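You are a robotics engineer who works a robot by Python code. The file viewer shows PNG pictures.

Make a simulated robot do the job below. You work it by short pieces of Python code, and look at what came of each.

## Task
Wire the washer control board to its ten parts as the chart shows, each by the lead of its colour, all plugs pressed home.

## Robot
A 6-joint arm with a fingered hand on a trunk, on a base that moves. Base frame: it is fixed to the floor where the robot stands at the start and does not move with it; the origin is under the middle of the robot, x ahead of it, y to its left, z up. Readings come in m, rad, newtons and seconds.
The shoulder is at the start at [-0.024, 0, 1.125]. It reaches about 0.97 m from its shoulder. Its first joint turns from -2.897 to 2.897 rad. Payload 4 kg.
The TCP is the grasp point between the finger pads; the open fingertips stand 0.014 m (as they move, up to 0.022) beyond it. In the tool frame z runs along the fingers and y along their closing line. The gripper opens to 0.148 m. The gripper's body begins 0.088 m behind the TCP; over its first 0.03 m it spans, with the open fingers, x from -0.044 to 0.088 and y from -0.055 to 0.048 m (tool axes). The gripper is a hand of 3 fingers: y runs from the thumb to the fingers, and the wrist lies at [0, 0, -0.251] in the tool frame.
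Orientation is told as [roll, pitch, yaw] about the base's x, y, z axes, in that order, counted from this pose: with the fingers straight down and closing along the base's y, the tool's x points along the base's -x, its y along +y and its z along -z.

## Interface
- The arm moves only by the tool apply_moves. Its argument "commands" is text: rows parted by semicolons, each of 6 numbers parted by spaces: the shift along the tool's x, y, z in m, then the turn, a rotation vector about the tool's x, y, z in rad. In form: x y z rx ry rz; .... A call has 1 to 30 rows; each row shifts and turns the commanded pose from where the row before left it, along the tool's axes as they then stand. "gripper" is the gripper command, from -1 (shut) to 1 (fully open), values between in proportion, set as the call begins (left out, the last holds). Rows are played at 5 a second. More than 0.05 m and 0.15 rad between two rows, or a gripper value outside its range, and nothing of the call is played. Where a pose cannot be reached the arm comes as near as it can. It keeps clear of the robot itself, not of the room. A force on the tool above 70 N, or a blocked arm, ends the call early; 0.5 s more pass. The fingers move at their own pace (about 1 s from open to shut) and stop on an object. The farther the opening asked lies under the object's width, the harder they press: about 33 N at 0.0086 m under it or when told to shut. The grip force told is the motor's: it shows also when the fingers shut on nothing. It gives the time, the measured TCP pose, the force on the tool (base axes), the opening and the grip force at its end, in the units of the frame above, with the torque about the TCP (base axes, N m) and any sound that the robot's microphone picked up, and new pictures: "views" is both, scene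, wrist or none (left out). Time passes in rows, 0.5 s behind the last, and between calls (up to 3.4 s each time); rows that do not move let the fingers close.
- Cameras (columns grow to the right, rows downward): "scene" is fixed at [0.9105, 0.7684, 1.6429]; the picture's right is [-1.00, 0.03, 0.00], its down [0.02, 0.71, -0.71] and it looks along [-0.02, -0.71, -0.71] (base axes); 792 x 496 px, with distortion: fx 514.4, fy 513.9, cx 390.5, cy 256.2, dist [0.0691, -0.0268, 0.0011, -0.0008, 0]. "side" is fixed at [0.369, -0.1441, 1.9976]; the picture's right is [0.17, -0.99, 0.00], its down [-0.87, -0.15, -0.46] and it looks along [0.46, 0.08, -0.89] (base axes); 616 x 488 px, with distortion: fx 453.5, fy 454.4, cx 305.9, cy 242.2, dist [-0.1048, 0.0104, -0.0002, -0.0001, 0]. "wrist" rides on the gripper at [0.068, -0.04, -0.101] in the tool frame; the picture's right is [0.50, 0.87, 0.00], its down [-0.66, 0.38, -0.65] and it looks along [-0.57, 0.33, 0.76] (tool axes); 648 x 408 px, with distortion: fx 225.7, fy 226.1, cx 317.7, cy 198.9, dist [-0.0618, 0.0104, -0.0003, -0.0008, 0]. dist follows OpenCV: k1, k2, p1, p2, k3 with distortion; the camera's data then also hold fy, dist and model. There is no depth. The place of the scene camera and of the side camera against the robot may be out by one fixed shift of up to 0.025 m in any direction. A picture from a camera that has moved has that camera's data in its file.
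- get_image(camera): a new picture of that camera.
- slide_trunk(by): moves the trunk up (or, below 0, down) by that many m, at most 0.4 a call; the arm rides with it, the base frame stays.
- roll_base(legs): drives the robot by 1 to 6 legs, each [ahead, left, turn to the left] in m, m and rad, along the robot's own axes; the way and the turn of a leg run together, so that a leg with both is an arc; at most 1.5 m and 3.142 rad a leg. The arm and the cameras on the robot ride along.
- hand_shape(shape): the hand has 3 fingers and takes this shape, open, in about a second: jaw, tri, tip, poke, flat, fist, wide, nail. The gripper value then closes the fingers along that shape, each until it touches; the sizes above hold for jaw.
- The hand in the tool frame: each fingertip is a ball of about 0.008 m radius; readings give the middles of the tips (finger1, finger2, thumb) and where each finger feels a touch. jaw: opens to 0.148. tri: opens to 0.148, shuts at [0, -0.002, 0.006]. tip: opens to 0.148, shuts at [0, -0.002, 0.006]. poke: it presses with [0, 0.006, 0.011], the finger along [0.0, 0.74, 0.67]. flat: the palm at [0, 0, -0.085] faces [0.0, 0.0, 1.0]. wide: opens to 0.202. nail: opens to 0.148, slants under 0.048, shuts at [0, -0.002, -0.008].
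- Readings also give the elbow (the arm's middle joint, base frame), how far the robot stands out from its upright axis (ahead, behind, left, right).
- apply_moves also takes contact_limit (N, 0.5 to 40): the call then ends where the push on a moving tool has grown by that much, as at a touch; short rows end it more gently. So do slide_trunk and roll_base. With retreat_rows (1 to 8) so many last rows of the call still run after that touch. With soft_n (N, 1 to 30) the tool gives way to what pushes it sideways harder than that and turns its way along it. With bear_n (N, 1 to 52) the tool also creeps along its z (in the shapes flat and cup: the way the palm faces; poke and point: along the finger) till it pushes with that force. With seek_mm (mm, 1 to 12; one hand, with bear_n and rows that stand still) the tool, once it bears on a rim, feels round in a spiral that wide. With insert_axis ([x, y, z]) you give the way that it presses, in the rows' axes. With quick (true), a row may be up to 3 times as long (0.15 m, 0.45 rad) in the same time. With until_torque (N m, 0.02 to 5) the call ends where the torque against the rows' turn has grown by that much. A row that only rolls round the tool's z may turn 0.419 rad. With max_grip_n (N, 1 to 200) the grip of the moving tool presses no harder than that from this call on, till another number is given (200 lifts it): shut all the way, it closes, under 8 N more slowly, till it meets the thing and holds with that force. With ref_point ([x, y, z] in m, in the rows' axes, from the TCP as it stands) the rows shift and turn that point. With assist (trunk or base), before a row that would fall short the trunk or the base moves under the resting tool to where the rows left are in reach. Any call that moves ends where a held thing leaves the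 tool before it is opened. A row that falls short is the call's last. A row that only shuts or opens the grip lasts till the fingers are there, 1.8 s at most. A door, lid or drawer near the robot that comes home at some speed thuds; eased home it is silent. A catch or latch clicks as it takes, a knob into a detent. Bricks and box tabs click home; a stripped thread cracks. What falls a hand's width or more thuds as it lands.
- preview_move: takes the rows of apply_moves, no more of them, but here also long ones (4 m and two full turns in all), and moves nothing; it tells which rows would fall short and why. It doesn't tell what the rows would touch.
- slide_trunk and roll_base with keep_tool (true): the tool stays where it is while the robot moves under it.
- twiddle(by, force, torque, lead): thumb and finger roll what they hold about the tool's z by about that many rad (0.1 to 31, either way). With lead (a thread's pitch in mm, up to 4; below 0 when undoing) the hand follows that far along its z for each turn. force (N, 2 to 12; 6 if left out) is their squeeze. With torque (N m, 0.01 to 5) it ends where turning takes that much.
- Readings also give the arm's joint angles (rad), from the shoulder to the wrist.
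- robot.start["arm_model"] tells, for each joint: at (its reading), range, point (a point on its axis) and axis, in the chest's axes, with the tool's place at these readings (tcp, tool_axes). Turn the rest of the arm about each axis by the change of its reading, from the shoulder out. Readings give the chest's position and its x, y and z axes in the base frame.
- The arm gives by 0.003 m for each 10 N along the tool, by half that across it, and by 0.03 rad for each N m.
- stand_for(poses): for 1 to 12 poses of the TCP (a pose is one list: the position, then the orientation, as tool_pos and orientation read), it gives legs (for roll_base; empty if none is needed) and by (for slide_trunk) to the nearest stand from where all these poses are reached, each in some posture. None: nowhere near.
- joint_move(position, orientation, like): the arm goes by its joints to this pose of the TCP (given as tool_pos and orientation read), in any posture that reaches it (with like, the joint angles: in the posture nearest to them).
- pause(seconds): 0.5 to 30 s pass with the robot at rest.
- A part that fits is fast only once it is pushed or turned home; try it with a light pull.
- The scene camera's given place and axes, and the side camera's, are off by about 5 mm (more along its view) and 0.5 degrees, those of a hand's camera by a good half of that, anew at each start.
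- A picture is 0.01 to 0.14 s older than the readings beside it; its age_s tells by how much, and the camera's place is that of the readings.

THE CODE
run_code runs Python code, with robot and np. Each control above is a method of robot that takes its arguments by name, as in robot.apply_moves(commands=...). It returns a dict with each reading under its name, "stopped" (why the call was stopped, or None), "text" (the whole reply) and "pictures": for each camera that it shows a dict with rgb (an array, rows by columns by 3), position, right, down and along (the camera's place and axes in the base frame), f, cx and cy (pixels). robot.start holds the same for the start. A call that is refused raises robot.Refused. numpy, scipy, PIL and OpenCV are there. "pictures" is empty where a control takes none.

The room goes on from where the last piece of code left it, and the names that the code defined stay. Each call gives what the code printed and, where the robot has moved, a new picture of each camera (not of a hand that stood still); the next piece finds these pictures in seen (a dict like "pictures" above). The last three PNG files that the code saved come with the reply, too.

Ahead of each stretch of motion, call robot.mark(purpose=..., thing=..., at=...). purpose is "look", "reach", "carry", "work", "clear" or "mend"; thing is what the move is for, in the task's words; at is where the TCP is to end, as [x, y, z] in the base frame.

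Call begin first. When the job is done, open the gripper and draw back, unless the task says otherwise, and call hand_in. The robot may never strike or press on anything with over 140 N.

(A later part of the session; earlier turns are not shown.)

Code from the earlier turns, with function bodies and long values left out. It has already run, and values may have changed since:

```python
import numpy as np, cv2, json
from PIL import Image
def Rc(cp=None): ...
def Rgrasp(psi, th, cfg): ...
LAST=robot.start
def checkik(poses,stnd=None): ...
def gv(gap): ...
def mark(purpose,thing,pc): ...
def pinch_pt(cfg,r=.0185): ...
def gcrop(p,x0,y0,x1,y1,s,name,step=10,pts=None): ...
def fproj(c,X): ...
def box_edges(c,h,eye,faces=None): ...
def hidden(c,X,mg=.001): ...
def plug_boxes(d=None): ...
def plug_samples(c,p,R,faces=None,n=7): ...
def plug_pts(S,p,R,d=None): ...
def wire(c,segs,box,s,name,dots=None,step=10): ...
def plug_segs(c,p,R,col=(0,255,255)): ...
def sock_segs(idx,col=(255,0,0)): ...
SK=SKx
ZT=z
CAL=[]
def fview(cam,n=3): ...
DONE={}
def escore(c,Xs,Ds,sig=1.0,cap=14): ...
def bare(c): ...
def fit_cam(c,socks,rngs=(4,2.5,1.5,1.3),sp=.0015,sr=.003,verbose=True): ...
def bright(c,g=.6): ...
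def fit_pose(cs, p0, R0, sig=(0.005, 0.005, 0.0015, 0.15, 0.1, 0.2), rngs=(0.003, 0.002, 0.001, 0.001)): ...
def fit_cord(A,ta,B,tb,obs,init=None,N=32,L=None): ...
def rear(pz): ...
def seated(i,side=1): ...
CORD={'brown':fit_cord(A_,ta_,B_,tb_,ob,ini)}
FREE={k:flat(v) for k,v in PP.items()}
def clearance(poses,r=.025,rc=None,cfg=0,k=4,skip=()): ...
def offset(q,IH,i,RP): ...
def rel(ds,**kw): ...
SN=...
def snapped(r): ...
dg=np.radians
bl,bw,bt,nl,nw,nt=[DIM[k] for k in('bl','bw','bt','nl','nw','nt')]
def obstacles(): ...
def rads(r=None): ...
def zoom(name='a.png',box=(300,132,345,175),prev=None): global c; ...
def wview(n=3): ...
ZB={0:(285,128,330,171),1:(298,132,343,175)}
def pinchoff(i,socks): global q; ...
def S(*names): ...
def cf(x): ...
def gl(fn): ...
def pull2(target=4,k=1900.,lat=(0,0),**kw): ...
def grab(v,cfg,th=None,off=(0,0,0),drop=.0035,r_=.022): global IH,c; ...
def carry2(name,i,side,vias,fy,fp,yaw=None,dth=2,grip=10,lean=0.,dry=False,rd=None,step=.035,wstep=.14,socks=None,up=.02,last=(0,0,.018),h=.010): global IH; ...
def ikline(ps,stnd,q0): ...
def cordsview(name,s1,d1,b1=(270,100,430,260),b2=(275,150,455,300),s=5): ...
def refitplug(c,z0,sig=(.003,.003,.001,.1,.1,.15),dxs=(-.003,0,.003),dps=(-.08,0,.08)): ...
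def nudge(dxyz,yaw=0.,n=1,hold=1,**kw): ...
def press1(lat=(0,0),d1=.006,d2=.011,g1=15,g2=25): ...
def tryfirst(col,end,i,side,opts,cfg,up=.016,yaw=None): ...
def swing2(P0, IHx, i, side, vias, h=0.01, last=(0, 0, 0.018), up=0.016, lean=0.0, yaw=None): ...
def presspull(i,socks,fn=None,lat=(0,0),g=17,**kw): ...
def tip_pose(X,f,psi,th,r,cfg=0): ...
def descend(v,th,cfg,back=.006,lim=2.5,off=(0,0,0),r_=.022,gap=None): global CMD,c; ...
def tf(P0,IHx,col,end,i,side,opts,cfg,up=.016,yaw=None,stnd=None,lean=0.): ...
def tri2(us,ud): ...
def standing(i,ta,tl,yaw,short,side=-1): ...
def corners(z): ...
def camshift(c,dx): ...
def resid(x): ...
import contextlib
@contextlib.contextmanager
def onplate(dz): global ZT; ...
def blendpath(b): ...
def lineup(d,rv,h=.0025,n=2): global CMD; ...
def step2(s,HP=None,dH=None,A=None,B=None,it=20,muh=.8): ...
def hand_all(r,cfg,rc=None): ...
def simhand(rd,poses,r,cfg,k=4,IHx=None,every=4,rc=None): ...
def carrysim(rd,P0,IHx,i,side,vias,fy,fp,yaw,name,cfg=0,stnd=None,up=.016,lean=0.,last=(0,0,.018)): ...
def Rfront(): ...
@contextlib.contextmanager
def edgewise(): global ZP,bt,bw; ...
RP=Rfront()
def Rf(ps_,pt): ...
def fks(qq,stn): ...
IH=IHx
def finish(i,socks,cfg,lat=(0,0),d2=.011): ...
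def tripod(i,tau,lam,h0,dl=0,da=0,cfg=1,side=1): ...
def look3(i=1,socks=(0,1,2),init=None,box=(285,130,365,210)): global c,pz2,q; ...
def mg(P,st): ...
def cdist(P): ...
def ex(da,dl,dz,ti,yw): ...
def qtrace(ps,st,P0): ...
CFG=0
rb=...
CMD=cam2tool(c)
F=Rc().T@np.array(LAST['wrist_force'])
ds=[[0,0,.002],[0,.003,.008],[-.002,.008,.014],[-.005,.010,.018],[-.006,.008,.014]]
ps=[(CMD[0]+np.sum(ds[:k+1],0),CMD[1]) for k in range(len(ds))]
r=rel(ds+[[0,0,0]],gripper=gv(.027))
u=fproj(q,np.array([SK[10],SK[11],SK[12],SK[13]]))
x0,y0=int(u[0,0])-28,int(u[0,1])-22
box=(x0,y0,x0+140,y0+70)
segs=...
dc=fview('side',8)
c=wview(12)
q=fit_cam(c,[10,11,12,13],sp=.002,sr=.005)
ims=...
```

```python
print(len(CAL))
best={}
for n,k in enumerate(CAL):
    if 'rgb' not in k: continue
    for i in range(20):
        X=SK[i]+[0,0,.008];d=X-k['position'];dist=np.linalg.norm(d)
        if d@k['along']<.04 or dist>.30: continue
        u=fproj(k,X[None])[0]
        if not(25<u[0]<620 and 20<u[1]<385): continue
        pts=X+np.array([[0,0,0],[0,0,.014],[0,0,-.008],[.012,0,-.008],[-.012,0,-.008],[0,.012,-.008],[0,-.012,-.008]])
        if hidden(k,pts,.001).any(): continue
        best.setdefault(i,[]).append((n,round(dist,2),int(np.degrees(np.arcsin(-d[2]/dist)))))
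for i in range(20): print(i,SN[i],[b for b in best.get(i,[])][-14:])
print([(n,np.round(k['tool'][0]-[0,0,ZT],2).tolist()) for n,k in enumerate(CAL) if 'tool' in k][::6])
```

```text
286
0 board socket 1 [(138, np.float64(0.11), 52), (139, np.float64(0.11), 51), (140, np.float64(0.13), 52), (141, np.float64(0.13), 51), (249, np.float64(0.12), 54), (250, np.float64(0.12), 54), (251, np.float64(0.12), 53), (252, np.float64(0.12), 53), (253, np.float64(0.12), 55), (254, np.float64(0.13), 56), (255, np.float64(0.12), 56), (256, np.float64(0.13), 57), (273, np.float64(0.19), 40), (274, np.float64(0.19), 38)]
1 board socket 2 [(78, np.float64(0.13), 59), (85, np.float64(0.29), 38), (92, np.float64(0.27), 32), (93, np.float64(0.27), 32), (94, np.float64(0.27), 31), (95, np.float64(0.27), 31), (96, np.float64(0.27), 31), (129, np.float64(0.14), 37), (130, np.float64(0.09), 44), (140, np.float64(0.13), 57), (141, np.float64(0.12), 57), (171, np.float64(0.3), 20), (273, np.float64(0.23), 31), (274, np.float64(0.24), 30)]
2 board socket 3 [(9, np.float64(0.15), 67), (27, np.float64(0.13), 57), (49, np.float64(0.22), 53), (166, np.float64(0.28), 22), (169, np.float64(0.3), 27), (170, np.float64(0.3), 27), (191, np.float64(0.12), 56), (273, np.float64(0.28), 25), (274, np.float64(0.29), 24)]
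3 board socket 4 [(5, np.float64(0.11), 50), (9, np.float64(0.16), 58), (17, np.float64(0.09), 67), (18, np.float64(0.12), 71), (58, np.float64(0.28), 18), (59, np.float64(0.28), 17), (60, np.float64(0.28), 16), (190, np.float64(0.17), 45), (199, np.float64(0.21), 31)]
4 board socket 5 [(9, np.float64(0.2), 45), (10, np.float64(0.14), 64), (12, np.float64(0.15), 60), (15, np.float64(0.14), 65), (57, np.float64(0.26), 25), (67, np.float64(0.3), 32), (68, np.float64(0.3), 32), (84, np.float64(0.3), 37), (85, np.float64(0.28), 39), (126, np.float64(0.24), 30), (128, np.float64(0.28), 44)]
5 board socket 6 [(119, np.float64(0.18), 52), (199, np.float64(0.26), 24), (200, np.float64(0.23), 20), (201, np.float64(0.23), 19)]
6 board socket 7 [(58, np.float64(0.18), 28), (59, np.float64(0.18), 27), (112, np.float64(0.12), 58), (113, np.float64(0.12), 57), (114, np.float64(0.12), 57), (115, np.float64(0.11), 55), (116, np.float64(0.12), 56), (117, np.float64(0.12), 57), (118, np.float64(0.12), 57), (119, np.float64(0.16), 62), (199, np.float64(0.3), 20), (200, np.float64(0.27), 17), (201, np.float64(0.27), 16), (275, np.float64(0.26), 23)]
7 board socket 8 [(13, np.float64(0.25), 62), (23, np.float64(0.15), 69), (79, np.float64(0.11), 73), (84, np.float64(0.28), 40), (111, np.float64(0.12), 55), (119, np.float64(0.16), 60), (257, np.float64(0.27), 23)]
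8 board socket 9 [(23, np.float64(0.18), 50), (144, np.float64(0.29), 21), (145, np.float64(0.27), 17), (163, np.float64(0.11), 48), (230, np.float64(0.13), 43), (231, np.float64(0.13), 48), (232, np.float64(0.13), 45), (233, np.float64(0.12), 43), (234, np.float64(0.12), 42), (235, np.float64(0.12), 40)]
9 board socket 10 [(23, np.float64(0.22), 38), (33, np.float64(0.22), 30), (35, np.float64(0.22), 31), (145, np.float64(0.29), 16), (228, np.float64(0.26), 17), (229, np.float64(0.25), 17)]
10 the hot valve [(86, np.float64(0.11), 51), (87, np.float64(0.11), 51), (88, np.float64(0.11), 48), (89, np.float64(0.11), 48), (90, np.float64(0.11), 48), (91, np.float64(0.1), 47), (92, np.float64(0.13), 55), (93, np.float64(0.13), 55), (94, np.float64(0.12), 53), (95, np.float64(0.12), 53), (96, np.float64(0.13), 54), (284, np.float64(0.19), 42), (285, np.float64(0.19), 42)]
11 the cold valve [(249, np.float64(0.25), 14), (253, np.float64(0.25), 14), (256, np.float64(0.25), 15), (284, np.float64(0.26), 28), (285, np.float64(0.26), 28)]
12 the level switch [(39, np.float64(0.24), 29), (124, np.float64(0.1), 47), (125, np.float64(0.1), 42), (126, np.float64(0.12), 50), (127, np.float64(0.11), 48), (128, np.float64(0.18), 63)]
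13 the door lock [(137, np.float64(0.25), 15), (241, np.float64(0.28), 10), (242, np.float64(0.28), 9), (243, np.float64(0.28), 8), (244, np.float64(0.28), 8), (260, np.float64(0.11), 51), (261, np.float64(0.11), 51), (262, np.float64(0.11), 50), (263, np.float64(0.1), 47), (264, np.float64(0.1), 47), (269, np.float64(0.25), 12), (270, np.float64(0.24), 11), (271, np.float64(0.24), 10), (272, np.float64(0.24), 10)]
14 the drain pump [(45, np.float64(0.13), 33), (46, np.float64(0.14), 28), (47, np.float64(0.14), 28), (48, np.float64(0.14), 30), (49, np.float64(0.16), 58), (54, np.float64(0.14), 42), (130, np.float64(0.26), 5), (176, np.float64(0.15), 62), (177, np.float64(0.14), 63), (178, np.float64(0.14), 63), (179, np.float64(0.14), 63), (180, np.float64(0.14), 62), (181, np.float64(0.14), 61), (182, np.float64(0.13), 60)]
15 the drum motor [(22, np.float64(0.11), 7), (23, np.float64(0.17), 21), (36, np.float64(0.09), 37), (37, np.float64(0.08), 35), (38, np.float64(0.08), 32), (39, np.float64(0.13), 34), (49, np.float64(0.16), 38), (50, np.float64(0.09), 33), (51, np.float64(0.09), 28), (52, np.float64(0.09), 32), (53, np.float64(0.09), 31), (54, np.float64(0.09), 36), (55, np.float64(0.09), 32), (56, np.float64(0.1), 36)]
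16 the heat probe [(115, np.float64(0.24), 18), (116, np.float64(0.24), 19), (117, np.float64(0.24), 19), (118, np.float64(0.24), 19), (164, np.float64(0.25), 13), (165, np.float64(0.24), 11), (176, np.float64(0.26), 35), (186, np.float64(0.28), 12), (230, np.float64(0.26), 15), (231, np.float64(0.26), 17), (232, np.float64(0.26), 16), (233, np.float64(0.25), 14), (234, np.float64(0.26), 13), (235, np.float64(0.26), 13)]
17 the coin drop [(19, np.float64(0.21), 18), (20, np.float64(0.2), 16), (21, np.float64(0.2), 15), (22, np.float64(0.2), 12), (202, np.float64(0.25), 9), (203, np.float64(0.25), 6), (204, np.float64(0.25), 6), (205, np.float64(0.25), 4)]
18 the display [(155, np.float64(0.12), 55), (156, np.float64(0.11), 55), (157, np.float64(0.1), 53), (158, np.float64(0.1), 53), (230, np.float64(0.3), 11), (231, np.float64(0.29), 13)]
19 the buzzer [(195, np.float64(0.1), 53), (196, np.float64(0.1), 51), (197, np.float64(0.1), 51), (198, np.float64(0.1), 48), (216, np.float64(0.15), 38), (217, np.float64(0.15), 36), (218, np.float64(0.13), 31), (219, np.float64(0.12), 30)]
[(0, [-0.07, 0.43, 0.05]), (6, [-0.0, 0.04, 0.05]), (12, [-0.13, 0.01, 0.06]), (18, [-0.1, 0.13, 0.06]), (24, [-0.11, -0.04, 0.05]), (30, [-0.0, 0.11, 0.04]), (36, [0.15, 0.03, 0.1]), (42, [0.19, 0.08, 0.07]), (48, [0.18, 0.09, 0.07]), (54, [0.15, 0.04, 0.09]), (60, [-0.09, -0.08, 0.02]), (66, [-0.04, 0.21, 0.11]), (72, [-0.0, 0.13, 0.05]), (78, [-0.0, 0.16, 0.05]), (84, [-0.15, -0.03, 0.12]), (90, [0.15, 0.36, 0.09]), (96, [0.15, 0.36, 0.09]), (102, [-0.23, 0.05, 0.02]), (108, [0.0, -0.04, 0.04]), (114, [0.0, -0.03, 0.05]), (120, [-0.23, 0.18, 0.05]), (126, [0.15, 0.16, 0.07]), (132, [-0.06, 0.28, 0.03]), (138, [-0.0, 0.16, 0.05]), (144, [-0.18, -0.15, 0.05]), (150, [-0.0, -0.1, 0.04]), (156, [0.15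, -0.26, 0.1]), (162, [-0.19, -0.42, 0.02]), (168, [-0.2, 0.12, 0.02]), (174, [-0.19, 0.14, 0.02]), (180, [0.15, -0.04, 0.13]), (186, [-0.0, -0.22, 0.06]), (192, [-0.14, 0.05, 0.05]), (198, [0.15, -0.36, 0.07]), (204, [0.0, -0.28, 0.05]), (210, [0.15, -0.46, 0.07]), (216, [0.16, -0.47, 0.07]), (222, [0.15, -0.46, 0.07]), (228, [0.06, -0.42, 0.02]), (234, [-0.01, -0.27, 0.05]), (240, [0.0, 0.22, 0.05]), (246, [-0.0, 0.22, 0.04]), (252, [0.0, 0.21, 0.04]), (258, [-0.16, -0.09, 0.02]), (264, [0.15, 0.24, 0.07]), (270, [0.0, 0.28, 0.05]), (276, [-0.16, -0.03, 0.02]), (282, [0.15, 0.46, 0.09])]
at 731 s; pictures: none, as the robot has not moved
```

```python
def gapview(n,i,size=380,span=.034,ov=False,g=.6):
    k=CAL[n] if isinstance(n,int) else n;X=SK[i]+[0,0,.008];u=fproj(k,X[None])[0]
    J=(fproj(k,X+np.eye(3)*.001)-u);zdir=J[2]/np.linalg.norm(J[2]);pp=np.linalg.norm(J[2])*1e3/np.cos(np.arcsin(-(X-k['position'])[2]/np.linalg.norm(X-k['position'])))
    s=size/(2*span*pp);ang=np.degrees(np.arctan2(zdir[0],-zdir[1]));M=cv2.getRotationMatrix2D((float(u[0]),float(u[1])),ang,s);M[:,2]+=np.array([size/2,size/2])-u
    im=cv2.warpAffine(np.ascontiguousarray(bright(k,g)),M,(size,size),flags=cv2.INTER_CUBIC)
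    cv2.putText(im,'%s %s el %d'%(n if isinstance(n,int) else '',SN[i][-12:],np.degrees(np.arcsin(-(X-k['position'])[2]/np.linalg.norm(X-k['position'])))),(4,16),0,.5,(255,255,0),1);return im
def sheet(items,name,nc=4,**kw):
    ims=[gapview(n,i,**kw) for n,i in items];ims+=[ims[0]*0]*(-len(ims)%nc);Image.fromarray(np.vstack([np.hstack(ims[j:j+nc]) for j in range(0,len(ims),nc)])).save(name)
sheet([(249,11),(256,11),(285,11),(285,10),(270,13),(272,13),(241,13),(272,14),(233,16),(204,17),(230,18),(274,1)],'a.png')
```

```text
at 731 s; pictures: a.png
```

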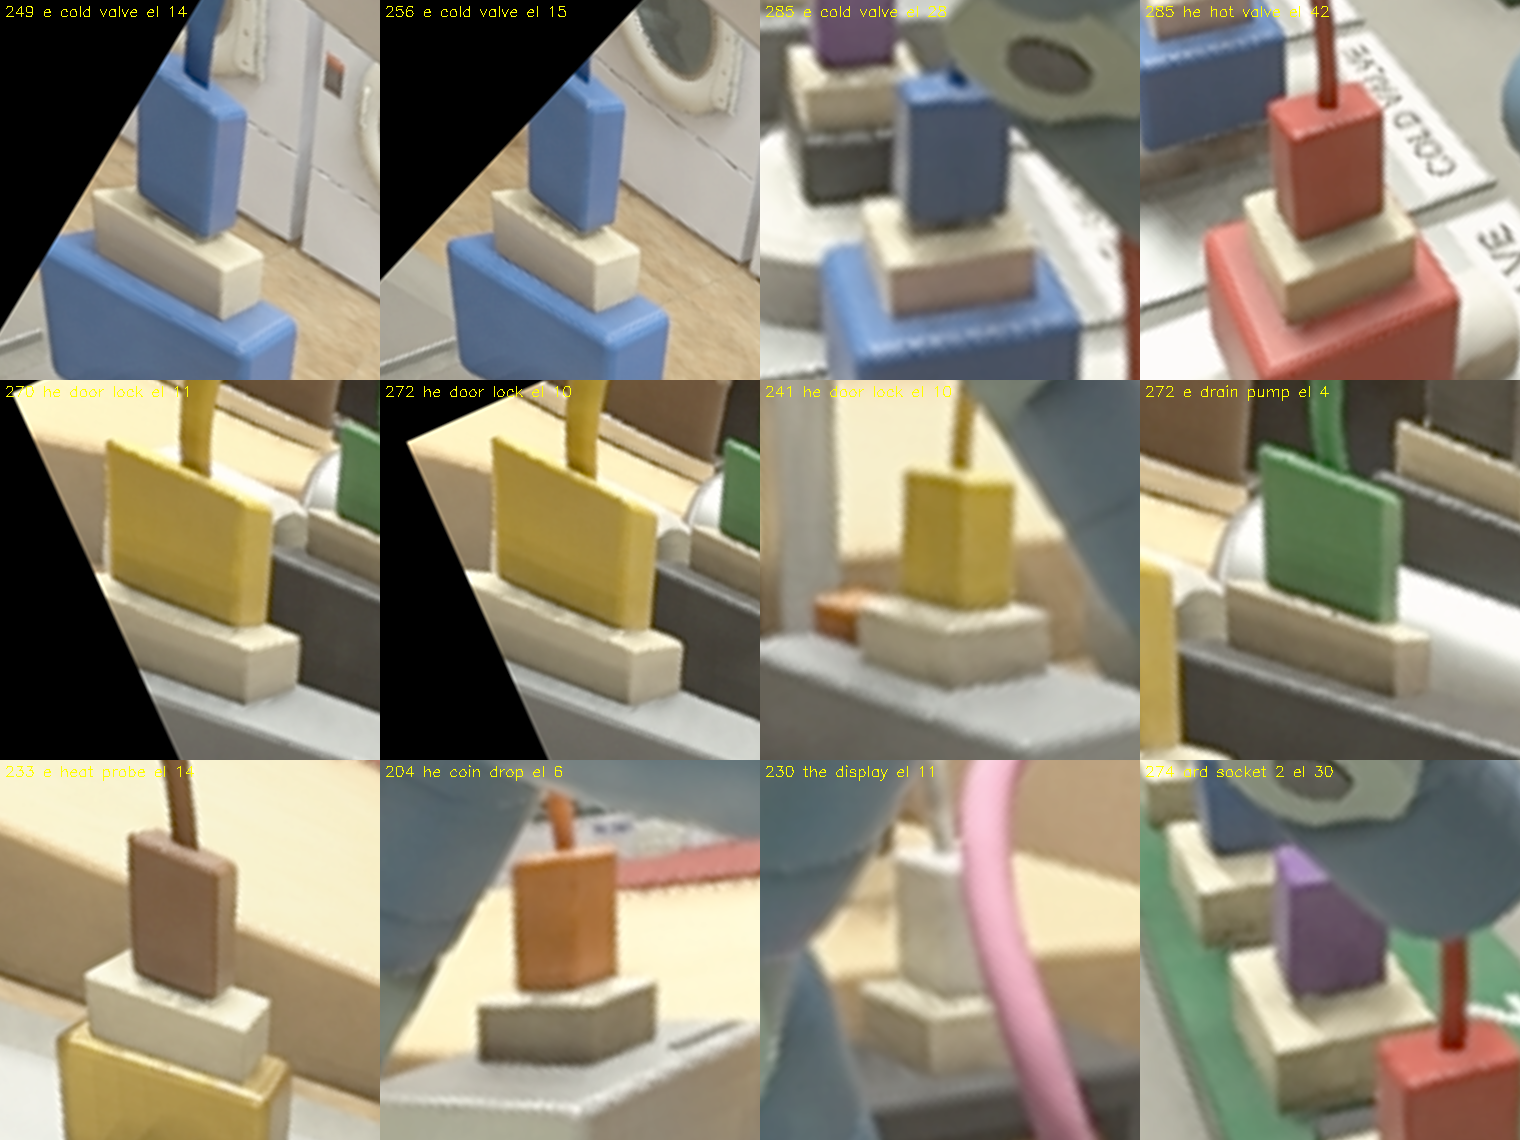

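```python
S('escore')
def depthscan(ks,i,socks=None,show_=True):
    qs=[fit_cam(fit_cam(k,socks or [i],rngs=(5,3,2,1.5),sp=.002,sr=.004,verbose=False),[i],rngs=(1.5,1.3),sp=.001,sr=.001,verbose=False) for k in ks]
    sh=np.arange(-.001,.0061,.00025);tl=np.arange(-6,6.1,1.5);G=[(a,b) for a in tl for b in tl];tot=np.zeros((len(G),len(sh)))
    for k in qs:
        S_=plug_samples(k if 'tips' in k else bare(k),*standing(i,0,0,0,.002),n=9);S_=S_[S_[:,0]==0]
        if not len(S_): continue
        XX=[];DD=[]
        for a,b in G:
            p,R=standing(i,a,b,0,0.);p=p+(SK[i]-[0,0,.004])-(p+R[:,0]*(bl/2+.004));Xp,Dv=plug_pts(S_,p,R)
            XX.append(Xp[None]-R[:,0]*sh[:,None,None]);DD.append(np.broadcast_to(Dv,(len(sh),)+Dv.shape))
        tot+=escore(k,np.concatenate(XX),np.concatenate(DD),sig=.7,cap=30).reshape(len(G),len(sh))
    g,j=np.unravel_index(tot.argmax(),tot.shape);pr=tot.max(0)
    if show_: print('%-18s short %.2f tilt %s  within 3%%: %.1f..%.1f'%(SN[i],sh[j]*1e3,np.round(G[g],1),sh[pr>.97*pr.max()].min()*1e3,sh[pr>.97*pr.max()].max()*1e3))
    return sh[j],G[g]
for ns,i in(((249,),11),((256,),11),((285,),11),((249,256,285),11),((285,),10),((285,),12),((270,272),13),((241,),13),((263,),13),((272,),14),((233,),16),((204,),17),((230,),18),((273,274),0),((273,274),1),((273,274),2)):
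    print(ns,end=' ');depthscan([CAL[n] for n in ns],i)
```

```text
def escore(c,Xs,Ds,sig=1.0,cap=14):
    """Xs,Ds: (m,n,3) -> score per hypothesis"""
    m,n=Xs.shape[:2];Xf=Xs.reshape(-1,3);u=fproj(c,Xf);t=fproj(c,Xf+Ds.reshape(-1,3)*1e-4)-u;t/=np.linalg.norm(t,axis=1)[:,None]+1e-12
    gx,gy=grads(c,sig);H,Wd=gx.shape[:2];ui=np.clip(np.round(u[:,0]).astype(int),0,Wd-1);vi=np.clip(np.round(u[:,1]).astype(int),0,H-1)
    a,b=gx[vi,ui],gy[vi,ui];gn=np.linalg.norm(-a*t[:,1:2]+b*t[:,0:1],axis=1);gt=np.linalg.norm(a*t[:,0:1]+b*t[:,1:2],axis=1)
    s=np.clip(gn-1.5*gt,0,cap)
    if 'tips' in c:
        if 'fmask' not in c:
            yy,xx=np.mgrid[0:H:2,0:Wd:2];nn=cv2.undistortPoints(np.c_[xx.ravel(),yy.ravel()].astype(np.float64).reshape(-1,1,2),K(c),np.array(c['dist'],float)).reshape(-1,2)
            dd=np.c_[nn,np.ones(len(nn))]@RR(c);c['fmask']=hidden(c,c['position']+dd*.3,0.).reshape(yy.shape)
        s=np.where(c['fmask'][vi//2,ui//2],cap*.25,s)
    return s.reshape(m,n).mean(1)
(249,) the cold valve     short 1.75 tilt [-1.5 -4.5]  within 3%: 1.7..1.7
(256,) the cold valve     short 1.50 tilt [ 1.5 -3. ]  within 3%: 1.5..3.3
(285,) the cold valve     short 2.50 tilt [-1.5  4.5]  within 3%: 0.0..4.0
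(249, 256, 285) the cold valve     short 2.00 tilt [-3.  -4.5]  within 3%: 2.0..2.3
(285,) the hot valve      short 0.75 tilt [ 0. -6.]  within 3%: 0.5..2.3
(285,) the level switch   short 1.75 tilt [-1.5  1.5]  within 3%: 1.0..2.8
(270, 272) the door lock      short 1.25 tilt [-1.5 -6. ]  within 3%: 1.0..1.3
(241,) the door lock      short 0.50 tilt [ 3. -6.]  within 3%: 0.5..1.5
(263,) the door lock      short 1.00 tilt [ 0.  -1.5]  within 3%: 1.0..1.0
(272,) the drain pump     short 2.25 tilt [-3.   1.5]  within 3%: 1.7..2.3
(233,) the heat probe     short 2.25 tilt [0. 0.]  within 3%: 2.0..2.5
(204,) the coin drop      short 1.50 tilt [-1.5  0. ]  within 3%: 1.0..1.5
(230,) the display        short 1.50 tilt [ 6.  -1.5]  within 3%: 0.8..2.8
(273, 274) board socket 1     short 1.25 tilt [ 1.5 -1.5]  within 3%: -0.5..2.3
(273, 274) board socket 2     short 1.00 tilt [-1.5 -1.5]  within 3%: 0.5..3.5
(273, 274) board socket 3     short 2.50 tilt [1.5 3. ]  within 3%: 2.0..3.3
at 731 s; pictures: none, as the robot has not moved
```

```python
def gapov(n,i,shorts,tilt=(0,0),size=520,span=.026,g=.6):
    k0=CAL[n] if isinstance(n,int) else n;k=fit_cam(fit_cam(k0,[i],rngs=(6,4,2,1.5),sp=.002,sr=.004,verbose=False),[i],rngs=(1.5,1.3),sp=.001,sr=.001,verbose=False)
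    X=SK[i]+[0,0,.009];u=fproj(k,X[None])[0];J=(fproj(k,X+np.eye(3)*.001)-u);zdir=J[2]/np.linalg.norm(J[2]);el=np.arcsin(-(X-k['position'])[2]/np.linalg.norm(X-k['position']));pp=np.linalg.norm(J[2])*1e3/np.cos(el)
    s=size/(2*span*pp);ang=np.degrees(np.arctan2(zdir[0],-zdir[1]));M=cv2.getRotationMatrix2D((float(u[0]),float(u[1])),ang,s);M[:,2]+=np.array([size/2,size/2])-u
    base=cv2.warpAffine(np.ascontiguousarray(bright(k,g)),M,(size,size),flags=cv2.INTER_CUBIC);out=[base]
    for sh in shorts:
        im=base.copy();p,R=standing(i,*tilt,0,0.);p=p+(SK[i]-[0,0,.004])-(p+R[:,0]*(bl/2+.004))-R[:,0]*sh
        eye=R.T@(k['position']-p);cc,h=plug_boxes()[0]
        for A,B,col in sock_segs([i])+[(R@A+p,R@B+p,(0,255,255)) for A,B,_ in box_edges(cc,h,eye)]:
            v=fproj(k,np.array([A,B]))@M[:,:2].T+M[:,2];cv2.polylines(im,[np.round(v*8).astype(np.int32)],False,col,1,cv2.LINE_AA,3)
        cv2.putText(im,'%s short %.1f'%(SN[i],sh*1e3),(4,16),0,.5,(255,255,0),1);out.append(im)
    return np.hstack(out)
Image.fromarray(np.vstack([gapov(249,11,(.0015,.004),(-3,-2)),gapov(270,13,(.001,.003),(-1,-3))])).save('a.png')
Image.fromarray(np.vstack([gapov(285,11,(.0015,.004),(-3,-2)),gapov(233,16,(.001,.003))])).save('b.png')
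```

```text
at 731 s; pictures: a.png, b.png
```

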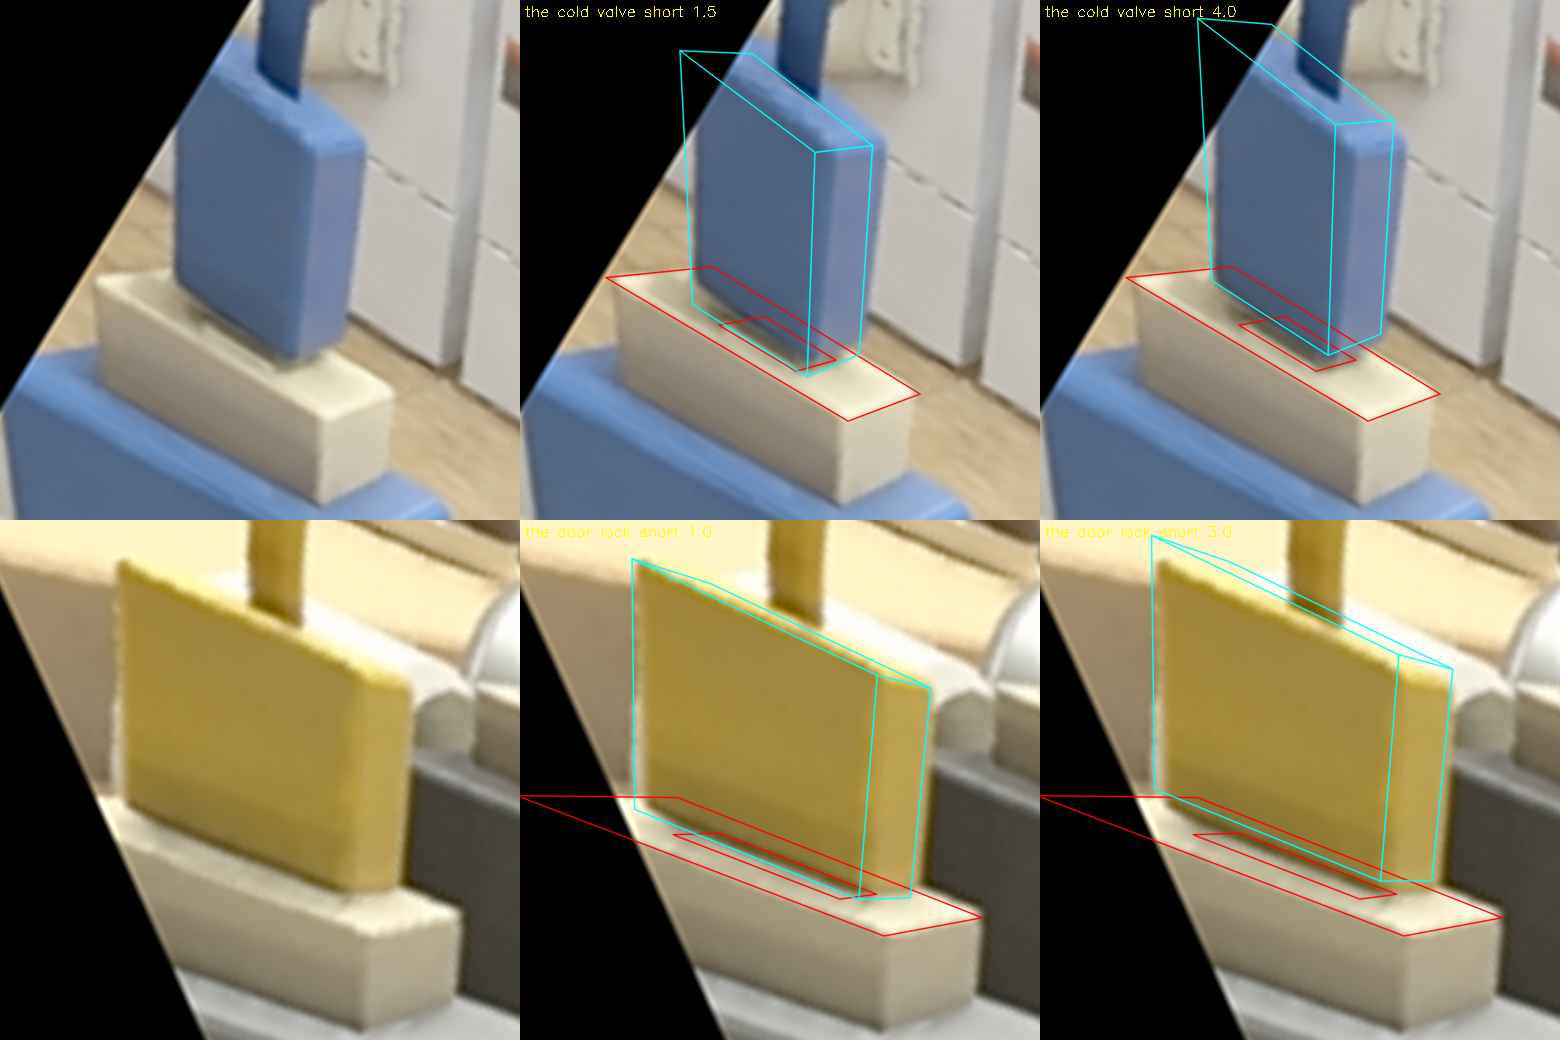

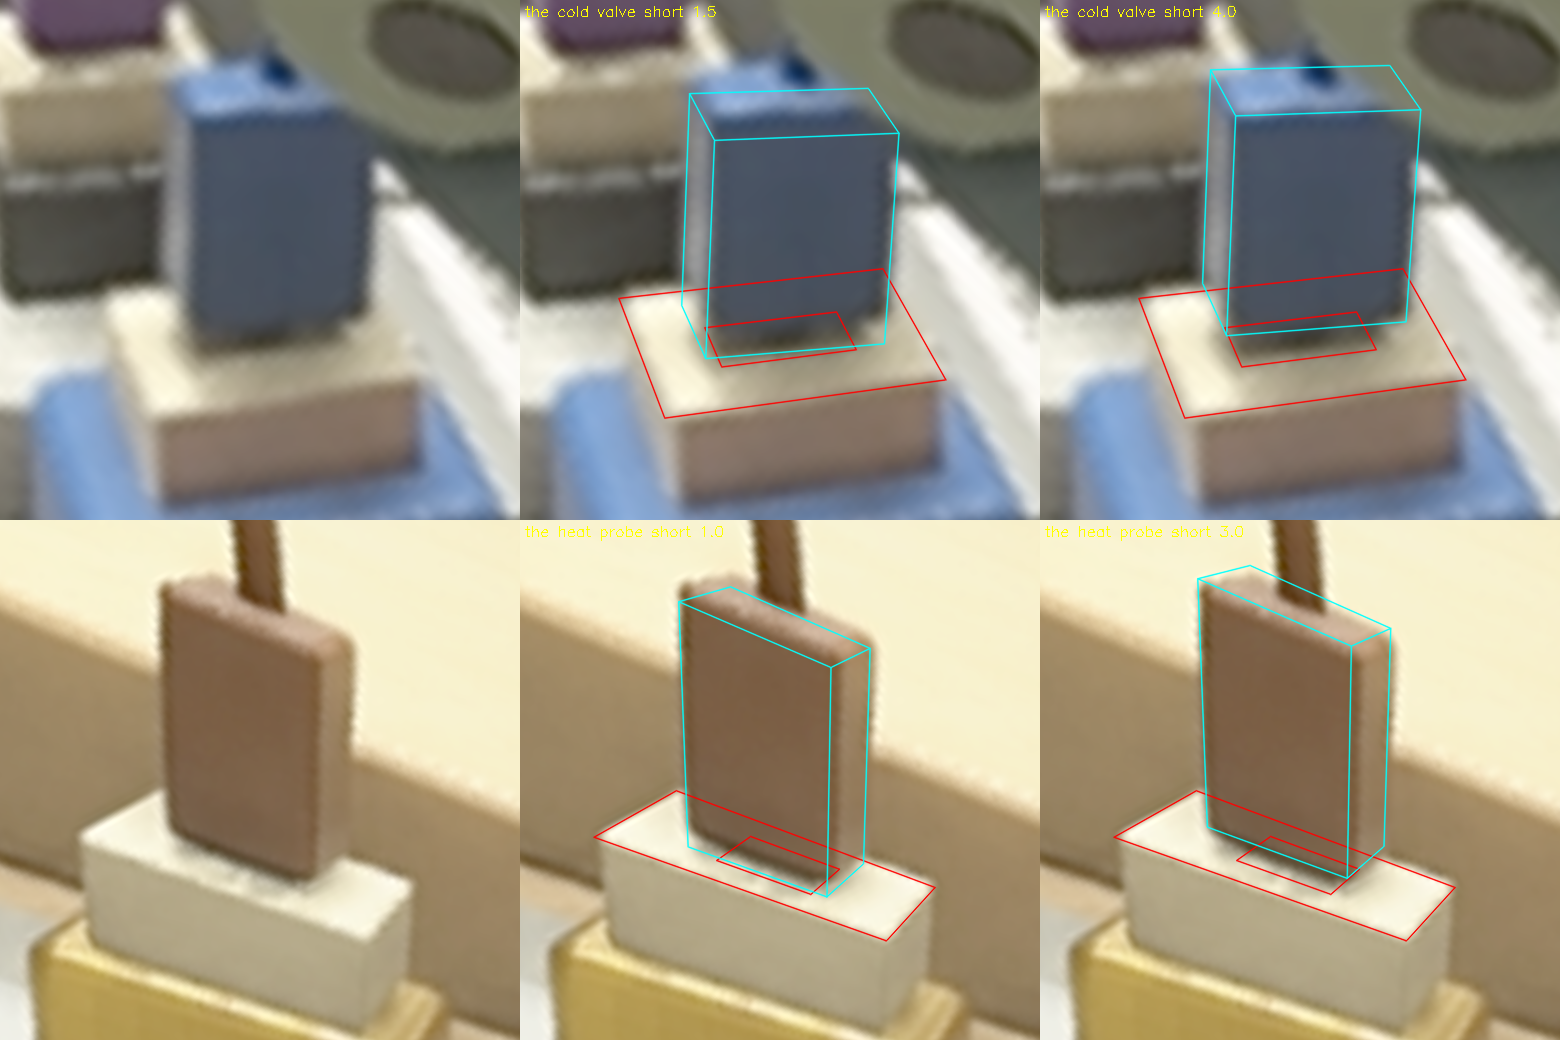

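```python
dc=fview('side',8)
segs=[(X[i],X[i+1],(255,0,255)) for k,X in CORD.items() if k in('red','blue','purple') for i in range(0,len(X)-1,2)]
Image.fromarray(np.hstack([gcrop(dict(dc,rgb=bright(dc,.8)),200,110,300,235,7,None,10),wire(dict(dc,rgb=bright(dc,.8)),segs,(200,110,300,235),7,None,step=10)])).save('a.png')
Image.fromarray(np.hstack([gcrop(dict(q,rgb=bright(q,.8)),300,100,500,290,4,None,10),wire(dict(q,rgb=bright(q,.8)),segs,(300,100,500,290),4,None,step=10)])).save('b.png')
print({k:np.round(CORD[k][::2]-[0,0,ZT],3).tolist() for k in('red','blue')})
O=obstacles();print({k:(np.round(np.array(v[0])-[0,0,ZT],3).tolist(),np.round(v[1],3).tolist()) for k,v in O.items() if k[-2:] in('10','11')})
```

```text
{'red': [[0.0, 0.27, 0.048], [0.004, 0.272, 0.08], [0.015, 0.277, 0.109], [0.032, 0.285, 0.135], [0.052, 0.297, 0.157], [0.074, 0.313, 0.174], [0.095, 0.334, 0.185], [0.114, 0.359, 0.19], [0.13, 0.386, 0.186], [0.141, 0.412, 0.172], [0.148, 0.433, 0.149], [0.151, 0.446, 0.12], [0.153, 0.45, 0.089]], 'blue': [[0.0, 0.15, 0.048], [0.004, 0.153, 0.08], [0.011, 0.163, 0.109], [0.017, 0.177, 0.137], [0.021, 0.198, 0.161], [0.03, 0.226, 0.174], [0.046, 0.253, 0.178], [0.07, 0.274, 0.176], [0.097, 0.29, 0.171], [0.125, 0.304, 0.163], [0.144, 0.322, 0.145], [0.149, 0.339, 0.118], [0.153, 0.35, 0.089]]}
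{'sock10': ([0.153, 0.45, 0.058], [0.014, 0.012, 0.008]), 'part10': ([0.153, 0.45, 0.028], [0.04, 0.018, 0.028]), 'plug10': ([0.153, 0.45, 0.078], [0.009, 0.006, 0.012]), 'sock11': ([0.153, 0.35, 0.058], [0.014, 0.012, 0.008]), 'part11': ([0.153, 0.35, 0.028], [0.04, 0.018, 0.028]), 'plug11': ([0.153, 0.35, 0.078], [0.009, 0.006, 0.012])}
at 731 s; pictures: a.png, b.png
```

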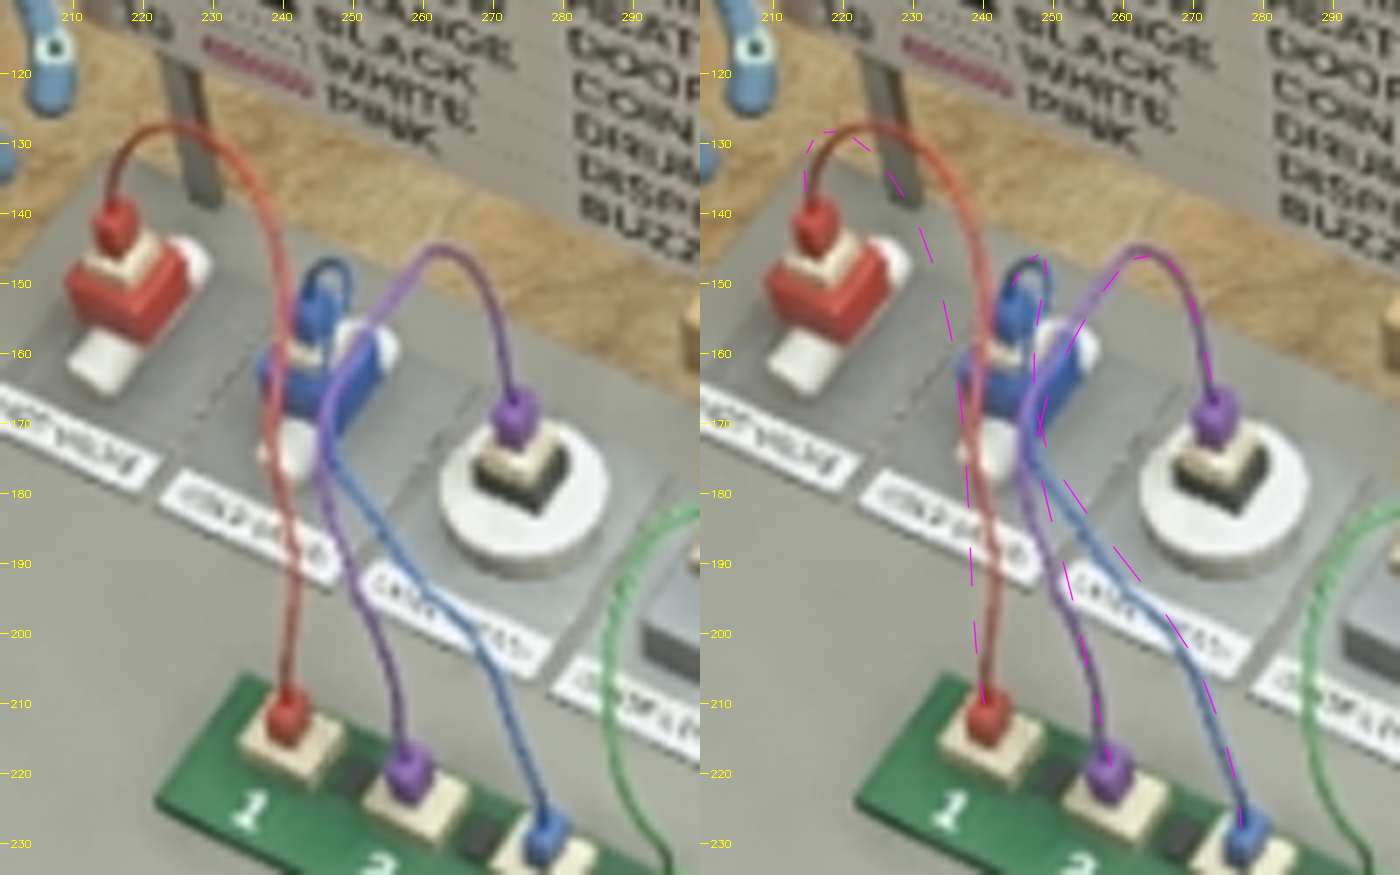

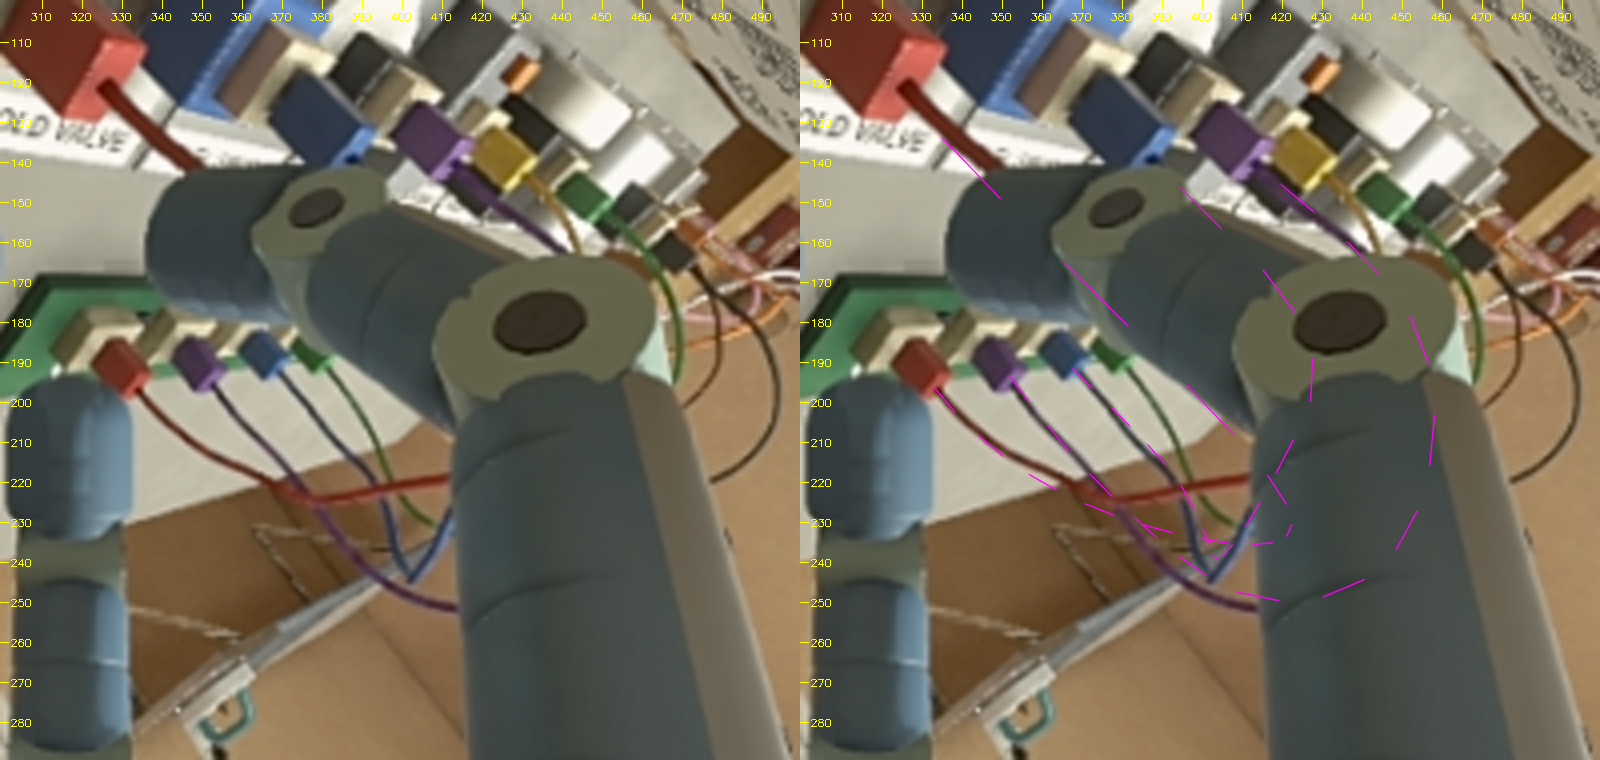

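```python
A,B=rear(seated(0))[0],rear(seated(10))[0]
pd_=[(215.3,136),(216.5,131.5),(220,128.3),(224.5,127.5),(230,129.5),(235,134),(238.3,141),(239.7,150),(239.7,160),(238.5,170),(239.5,179),(241.5,188),(241.3,197),(240.3,207)]
pw_=[(331,126.5),(340,135),(347,141),(336,198.5),(343,206),(352,213),(365,219.5),(378,224),(390,222.5),(402,220.5),(411,219)]
CORD['red']=fit_cord(A,[0,0,1],B,[0,0,1],[(dc,pd_),(q,pw_)],init=CORD['red'],N=24)
print(np.round(CORD['red'][::2]-[0,0,ZT],3).tolist())
segs=[(X[i],X[i+1],(255,0,255)) for k,X in CORD.items() if k in('red','blue','purple') for i in range(0,len(X)-1,2)]
k0=CAL[279];print(k0['tool'][0])
Image.fromarray(np.hstack([wire(dict(dc,rgb=bright(dc,.8)),segs,(200,110,300,235),6,None,step=10)[:750],wire(dict(q,rgb=bright(q,.8)),segs,(300,100,500,290),4,None,step=10)[:750]])).save('a.png')
k0=CAL[283];Image.fromarray(wire(dict(k0,rgb=bright(k0,.8)),segs,(300,130,500,320),5,None,step=10)).save('b.png')
```

```text
[[0.0, 0.27, 0.048], [0.004, 0.267, 0.08], [0.016, 0.268, 0.109], [0.035, 0.28, 0.133], [0.057, 0.295, 0.149], [0.083, 0.308, 0.161], [0.109, 0.323, 0.173], [0.132, 0.345, 0.178], [0.148, 0.373, 0.176], [0.155, 0.402, 0.166], [0.156, 0.427, 0.147], [0.154, 0.444, 0.12], [0.153, 0.45, 0.089]]
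[0.153  0.4573 0.9586]
at 731 s; pictures: a.png, b.png
```

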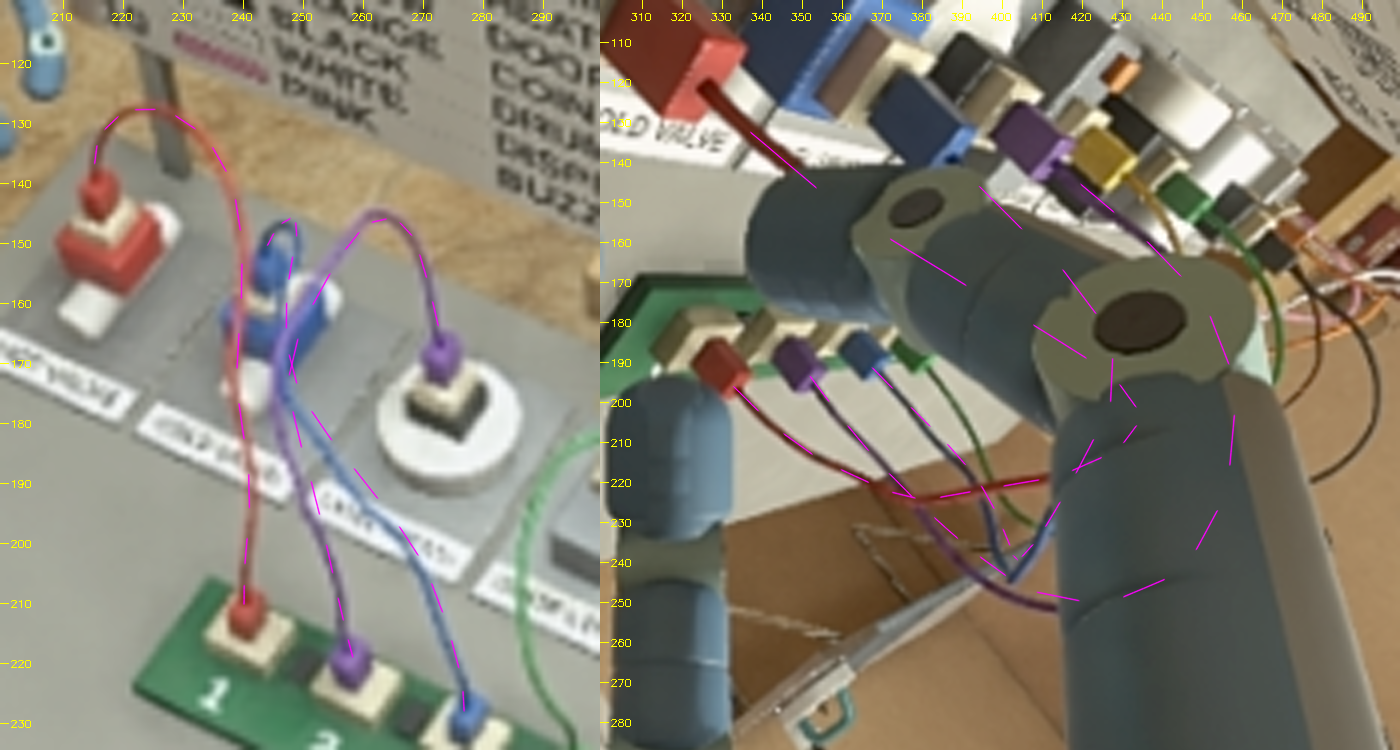

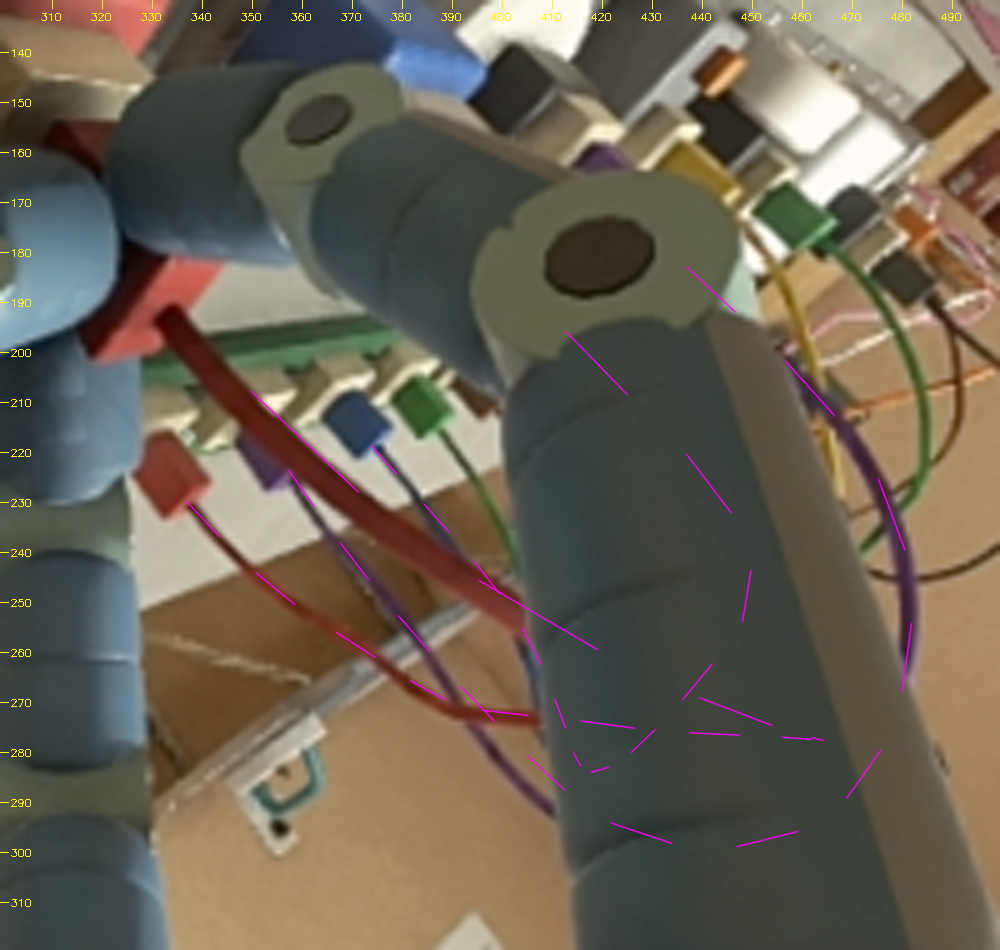

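```python
dense_={k:np.r_[X,(X[1:]+X[:-1])/2] for k,X in CORD.items() if k in('purple','red','blue')}
dense_['blue']=dense_['blue'][np.linalg.norm(dense_['blue']-rear(seated(11))[0],axis=1)>.012]
def frontpose(phi,tau,h=.020,da=0.,cfg=0,r=.0165):
    R=Rgrasp(dg(phi),-dg(tau),cfg);return SK[11]+[da,0,h]-R@pinch_pt(cfg,r),R
def cd2(P,r,rc,cfg=0):
    Hh,rr=hand_all(r,cfg,rc);X=Hh@P[1].T+P[0];o={}
    for k,Y in dense_.items():
        d=np.linalg.norm(X[:,None]-Y,axis=2).min(1)-rr-.002;o[k]=int(round(d.min()*1e3))
    O=obstacles()
    for k in('sock11','part11','plug11','part10','plug10','chart'):
        c_,h_=O[k];o[k]=int(round((np.linalg.norm(np.maximum(np.abs(X-c_)-h_,0),axis=1)-rr).min()*1e3))
    return o
for phi in(180,170,160,150):
    for tau in(36,44,52,60):
        P=frontpose(phi,tau);print(phi,tau,np.round(-P[1][:,2],2),mg(P,.369),'open',cd2(P,.019,None),'shut',{k:v for k,v in cd2(P,.0155,.007).items() if k in('sock11','red','blue')})
```

```text
180 36 [-0.59  0.    0.81]  0.73 open {'blue': -2, 'purple': 39, 'red': -7, 'sock11': 1, 'part11': 4, 'plug11': 2, 'part10': 60, 'plug10': 55, 'chart': 63} shut {'blue': -1, 'red': -7, 'sock11': 2}
180 44 [-0.69  0.    0.72]  0.63 open {'blue': 7, 'purple': 41, 'red': -8, 'sock11': -2, 'part11': 0, 'plug11': 2, 'part10': 60, 'plug10': 54, 'chart': 66} shut {'blue': 8, 'red': -8, 'sock11': 0}
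180 52 [-0.79  0.    0.62]  0.55 open {'blue': 10, 'purple': 45, 'red': -4, 'sock11': -5, 'part11': -6, 'plug11': 0, 'part10': 59, 'plug10': 54, 'chart': 67} shut {'blue': 9, 'red': -4, 'sock11': -2}
180 60 [-0.87  0.    0.5 ]  0.50 open {'blue': 10, 'purple': 48, 'red': 0, 'sock11': -8, 'part11': -9, 'plug11': -2, 'part10': 59, 'plug10': 53, 'chart': 67} shut {'blue': 9, 'red': 0, 'sock11': -5}
170 36 [-0.58  0.1   0.81]  0.74 open {'blue': 4, 'purple': 44, 'red': -8, 'sock11': 0, 'part11': 4, 'plug11': 2, 'part10': 60, 'plug10': 54, 'chart': 58} shut {'blue': 5, 'red': -8, 'sock11': 2}
170 44 [-0.68  0.12  0.72]  0.64 open {'blue': 10, 'purple': 48, 'red': 0, 'sock11': -3, 'part11': 0, 'plug11': 2, 'part10': 60, 'plug10': 53, 'chart': 60} shut {'blue': 8, 'red': 0, 'sock11': 0}
170 52 [-0.78  0.14  0.62]  0.56 open {'blue': 10, 'purple': 53, 'red': 7, 'sock11': -6, 'part11': -6, 'plug11': 0, 'part10': 59, 'plug10': 51, 'chart': 63} shut {'blue': 9, 'red': 7, 'sock11': -2}
170 60 [-0.85  0.15  0.5 ]  0.51 open {'blue': 10, 'purple': 57, 'red': 15, 'sock11': -8, 'part11': -9, 'plug11': -2, 'part10': 58, 'plug10': 49, 'chart': 64} shut {'blue': 9, 'red': 15, 'sock11': -5}
160 36 [-0.55  0.2   0.81]  0.77 open {'blue': 9, 'purple': 51, 'red': 0, 'sock11': -1, 'part11': 4, 'plug11': 1, 'part10': 59, 'plug10': 55, 'chart': 53} shut {'blue': 8, 'red': 0, 'sock11': 2}
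160 44 [-0.65  0.24  0.72]  0.68 open {'blue': 9, 'purple': 56, 'red': 8, 'sock11': -4, 'part11': 0, 'plug11': 1, 'part10': 57, 'plug10': 52, 'chart': 55} shut {'blue': 8, 'red': 9, 'sock11': 0}
160 52 [-0.74  0.27  0.62]  0.61 open {'blue': 9, 'purple': 60, 'red': 16, 'sock11': -6, 'part11': -6, 'plug11': -1, 'part10': 54, 'plug10': 48, 'chart': 58} shut {'blue': 8, 'red': 17, 'sock11': -2}
160 60 [-0.81  0.3   0.5 ]  0.56 open {'blue': 10, 'purple': 62, 'red': 24, 'sock11': -8, 'part11': -9, 'plug11': -3, 'part10': 48, 'plug10': 44, 'chart': 60} shut {'blue': 9, 'red': 25, 'sock11': -5}
150 36 [-0.51  0.29  0.81]  0.83 open {'blue': 9, 'purple': 58, 'red': 3, 'sock11': -2, 'part11': 4, 'plug11': 0, 'part10': 50, 'plug10': 56, 'chart': 48} shut {'blue': 8, 'red': 4, 'sock11': 2}
150 44 [-0.6   0.35  0.72]  0.74 open {'blue': 9, 'purple': 63, 'red': 10, 'sock11': -5, 'part11': 0, 'plug11': 0, 'part10': 45, 'plug10': 52, 'chart': 50} shut {'blue': 8, 'red': 11, 'sock11': 0}
150 52 [-0.68  0.39  0.62]  0.68 open {'blue': 9, 'purple': 65, 'red': 16, 'sock11': -8, 'part11': -6, 'plug11': -2, 'part10': 42, 'plug10': 47, 'chart': 52} shut {'blue': 9, 'red': 17, 'sock11': -3}
150 60 [-0.75  0.43  0.5 ]  0.64 open {'blue': 10, 'purple': 66, 'red': 21, 'sock11': -8, 'part11': -9, 'plug11': -3, 'part10': 34, 'plug10': 42, 'chart': 54} shut {'blue': 9, 'red': 22, 'sock11': -6}
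at 731 s; pictures: none, as the robot has not moved
```

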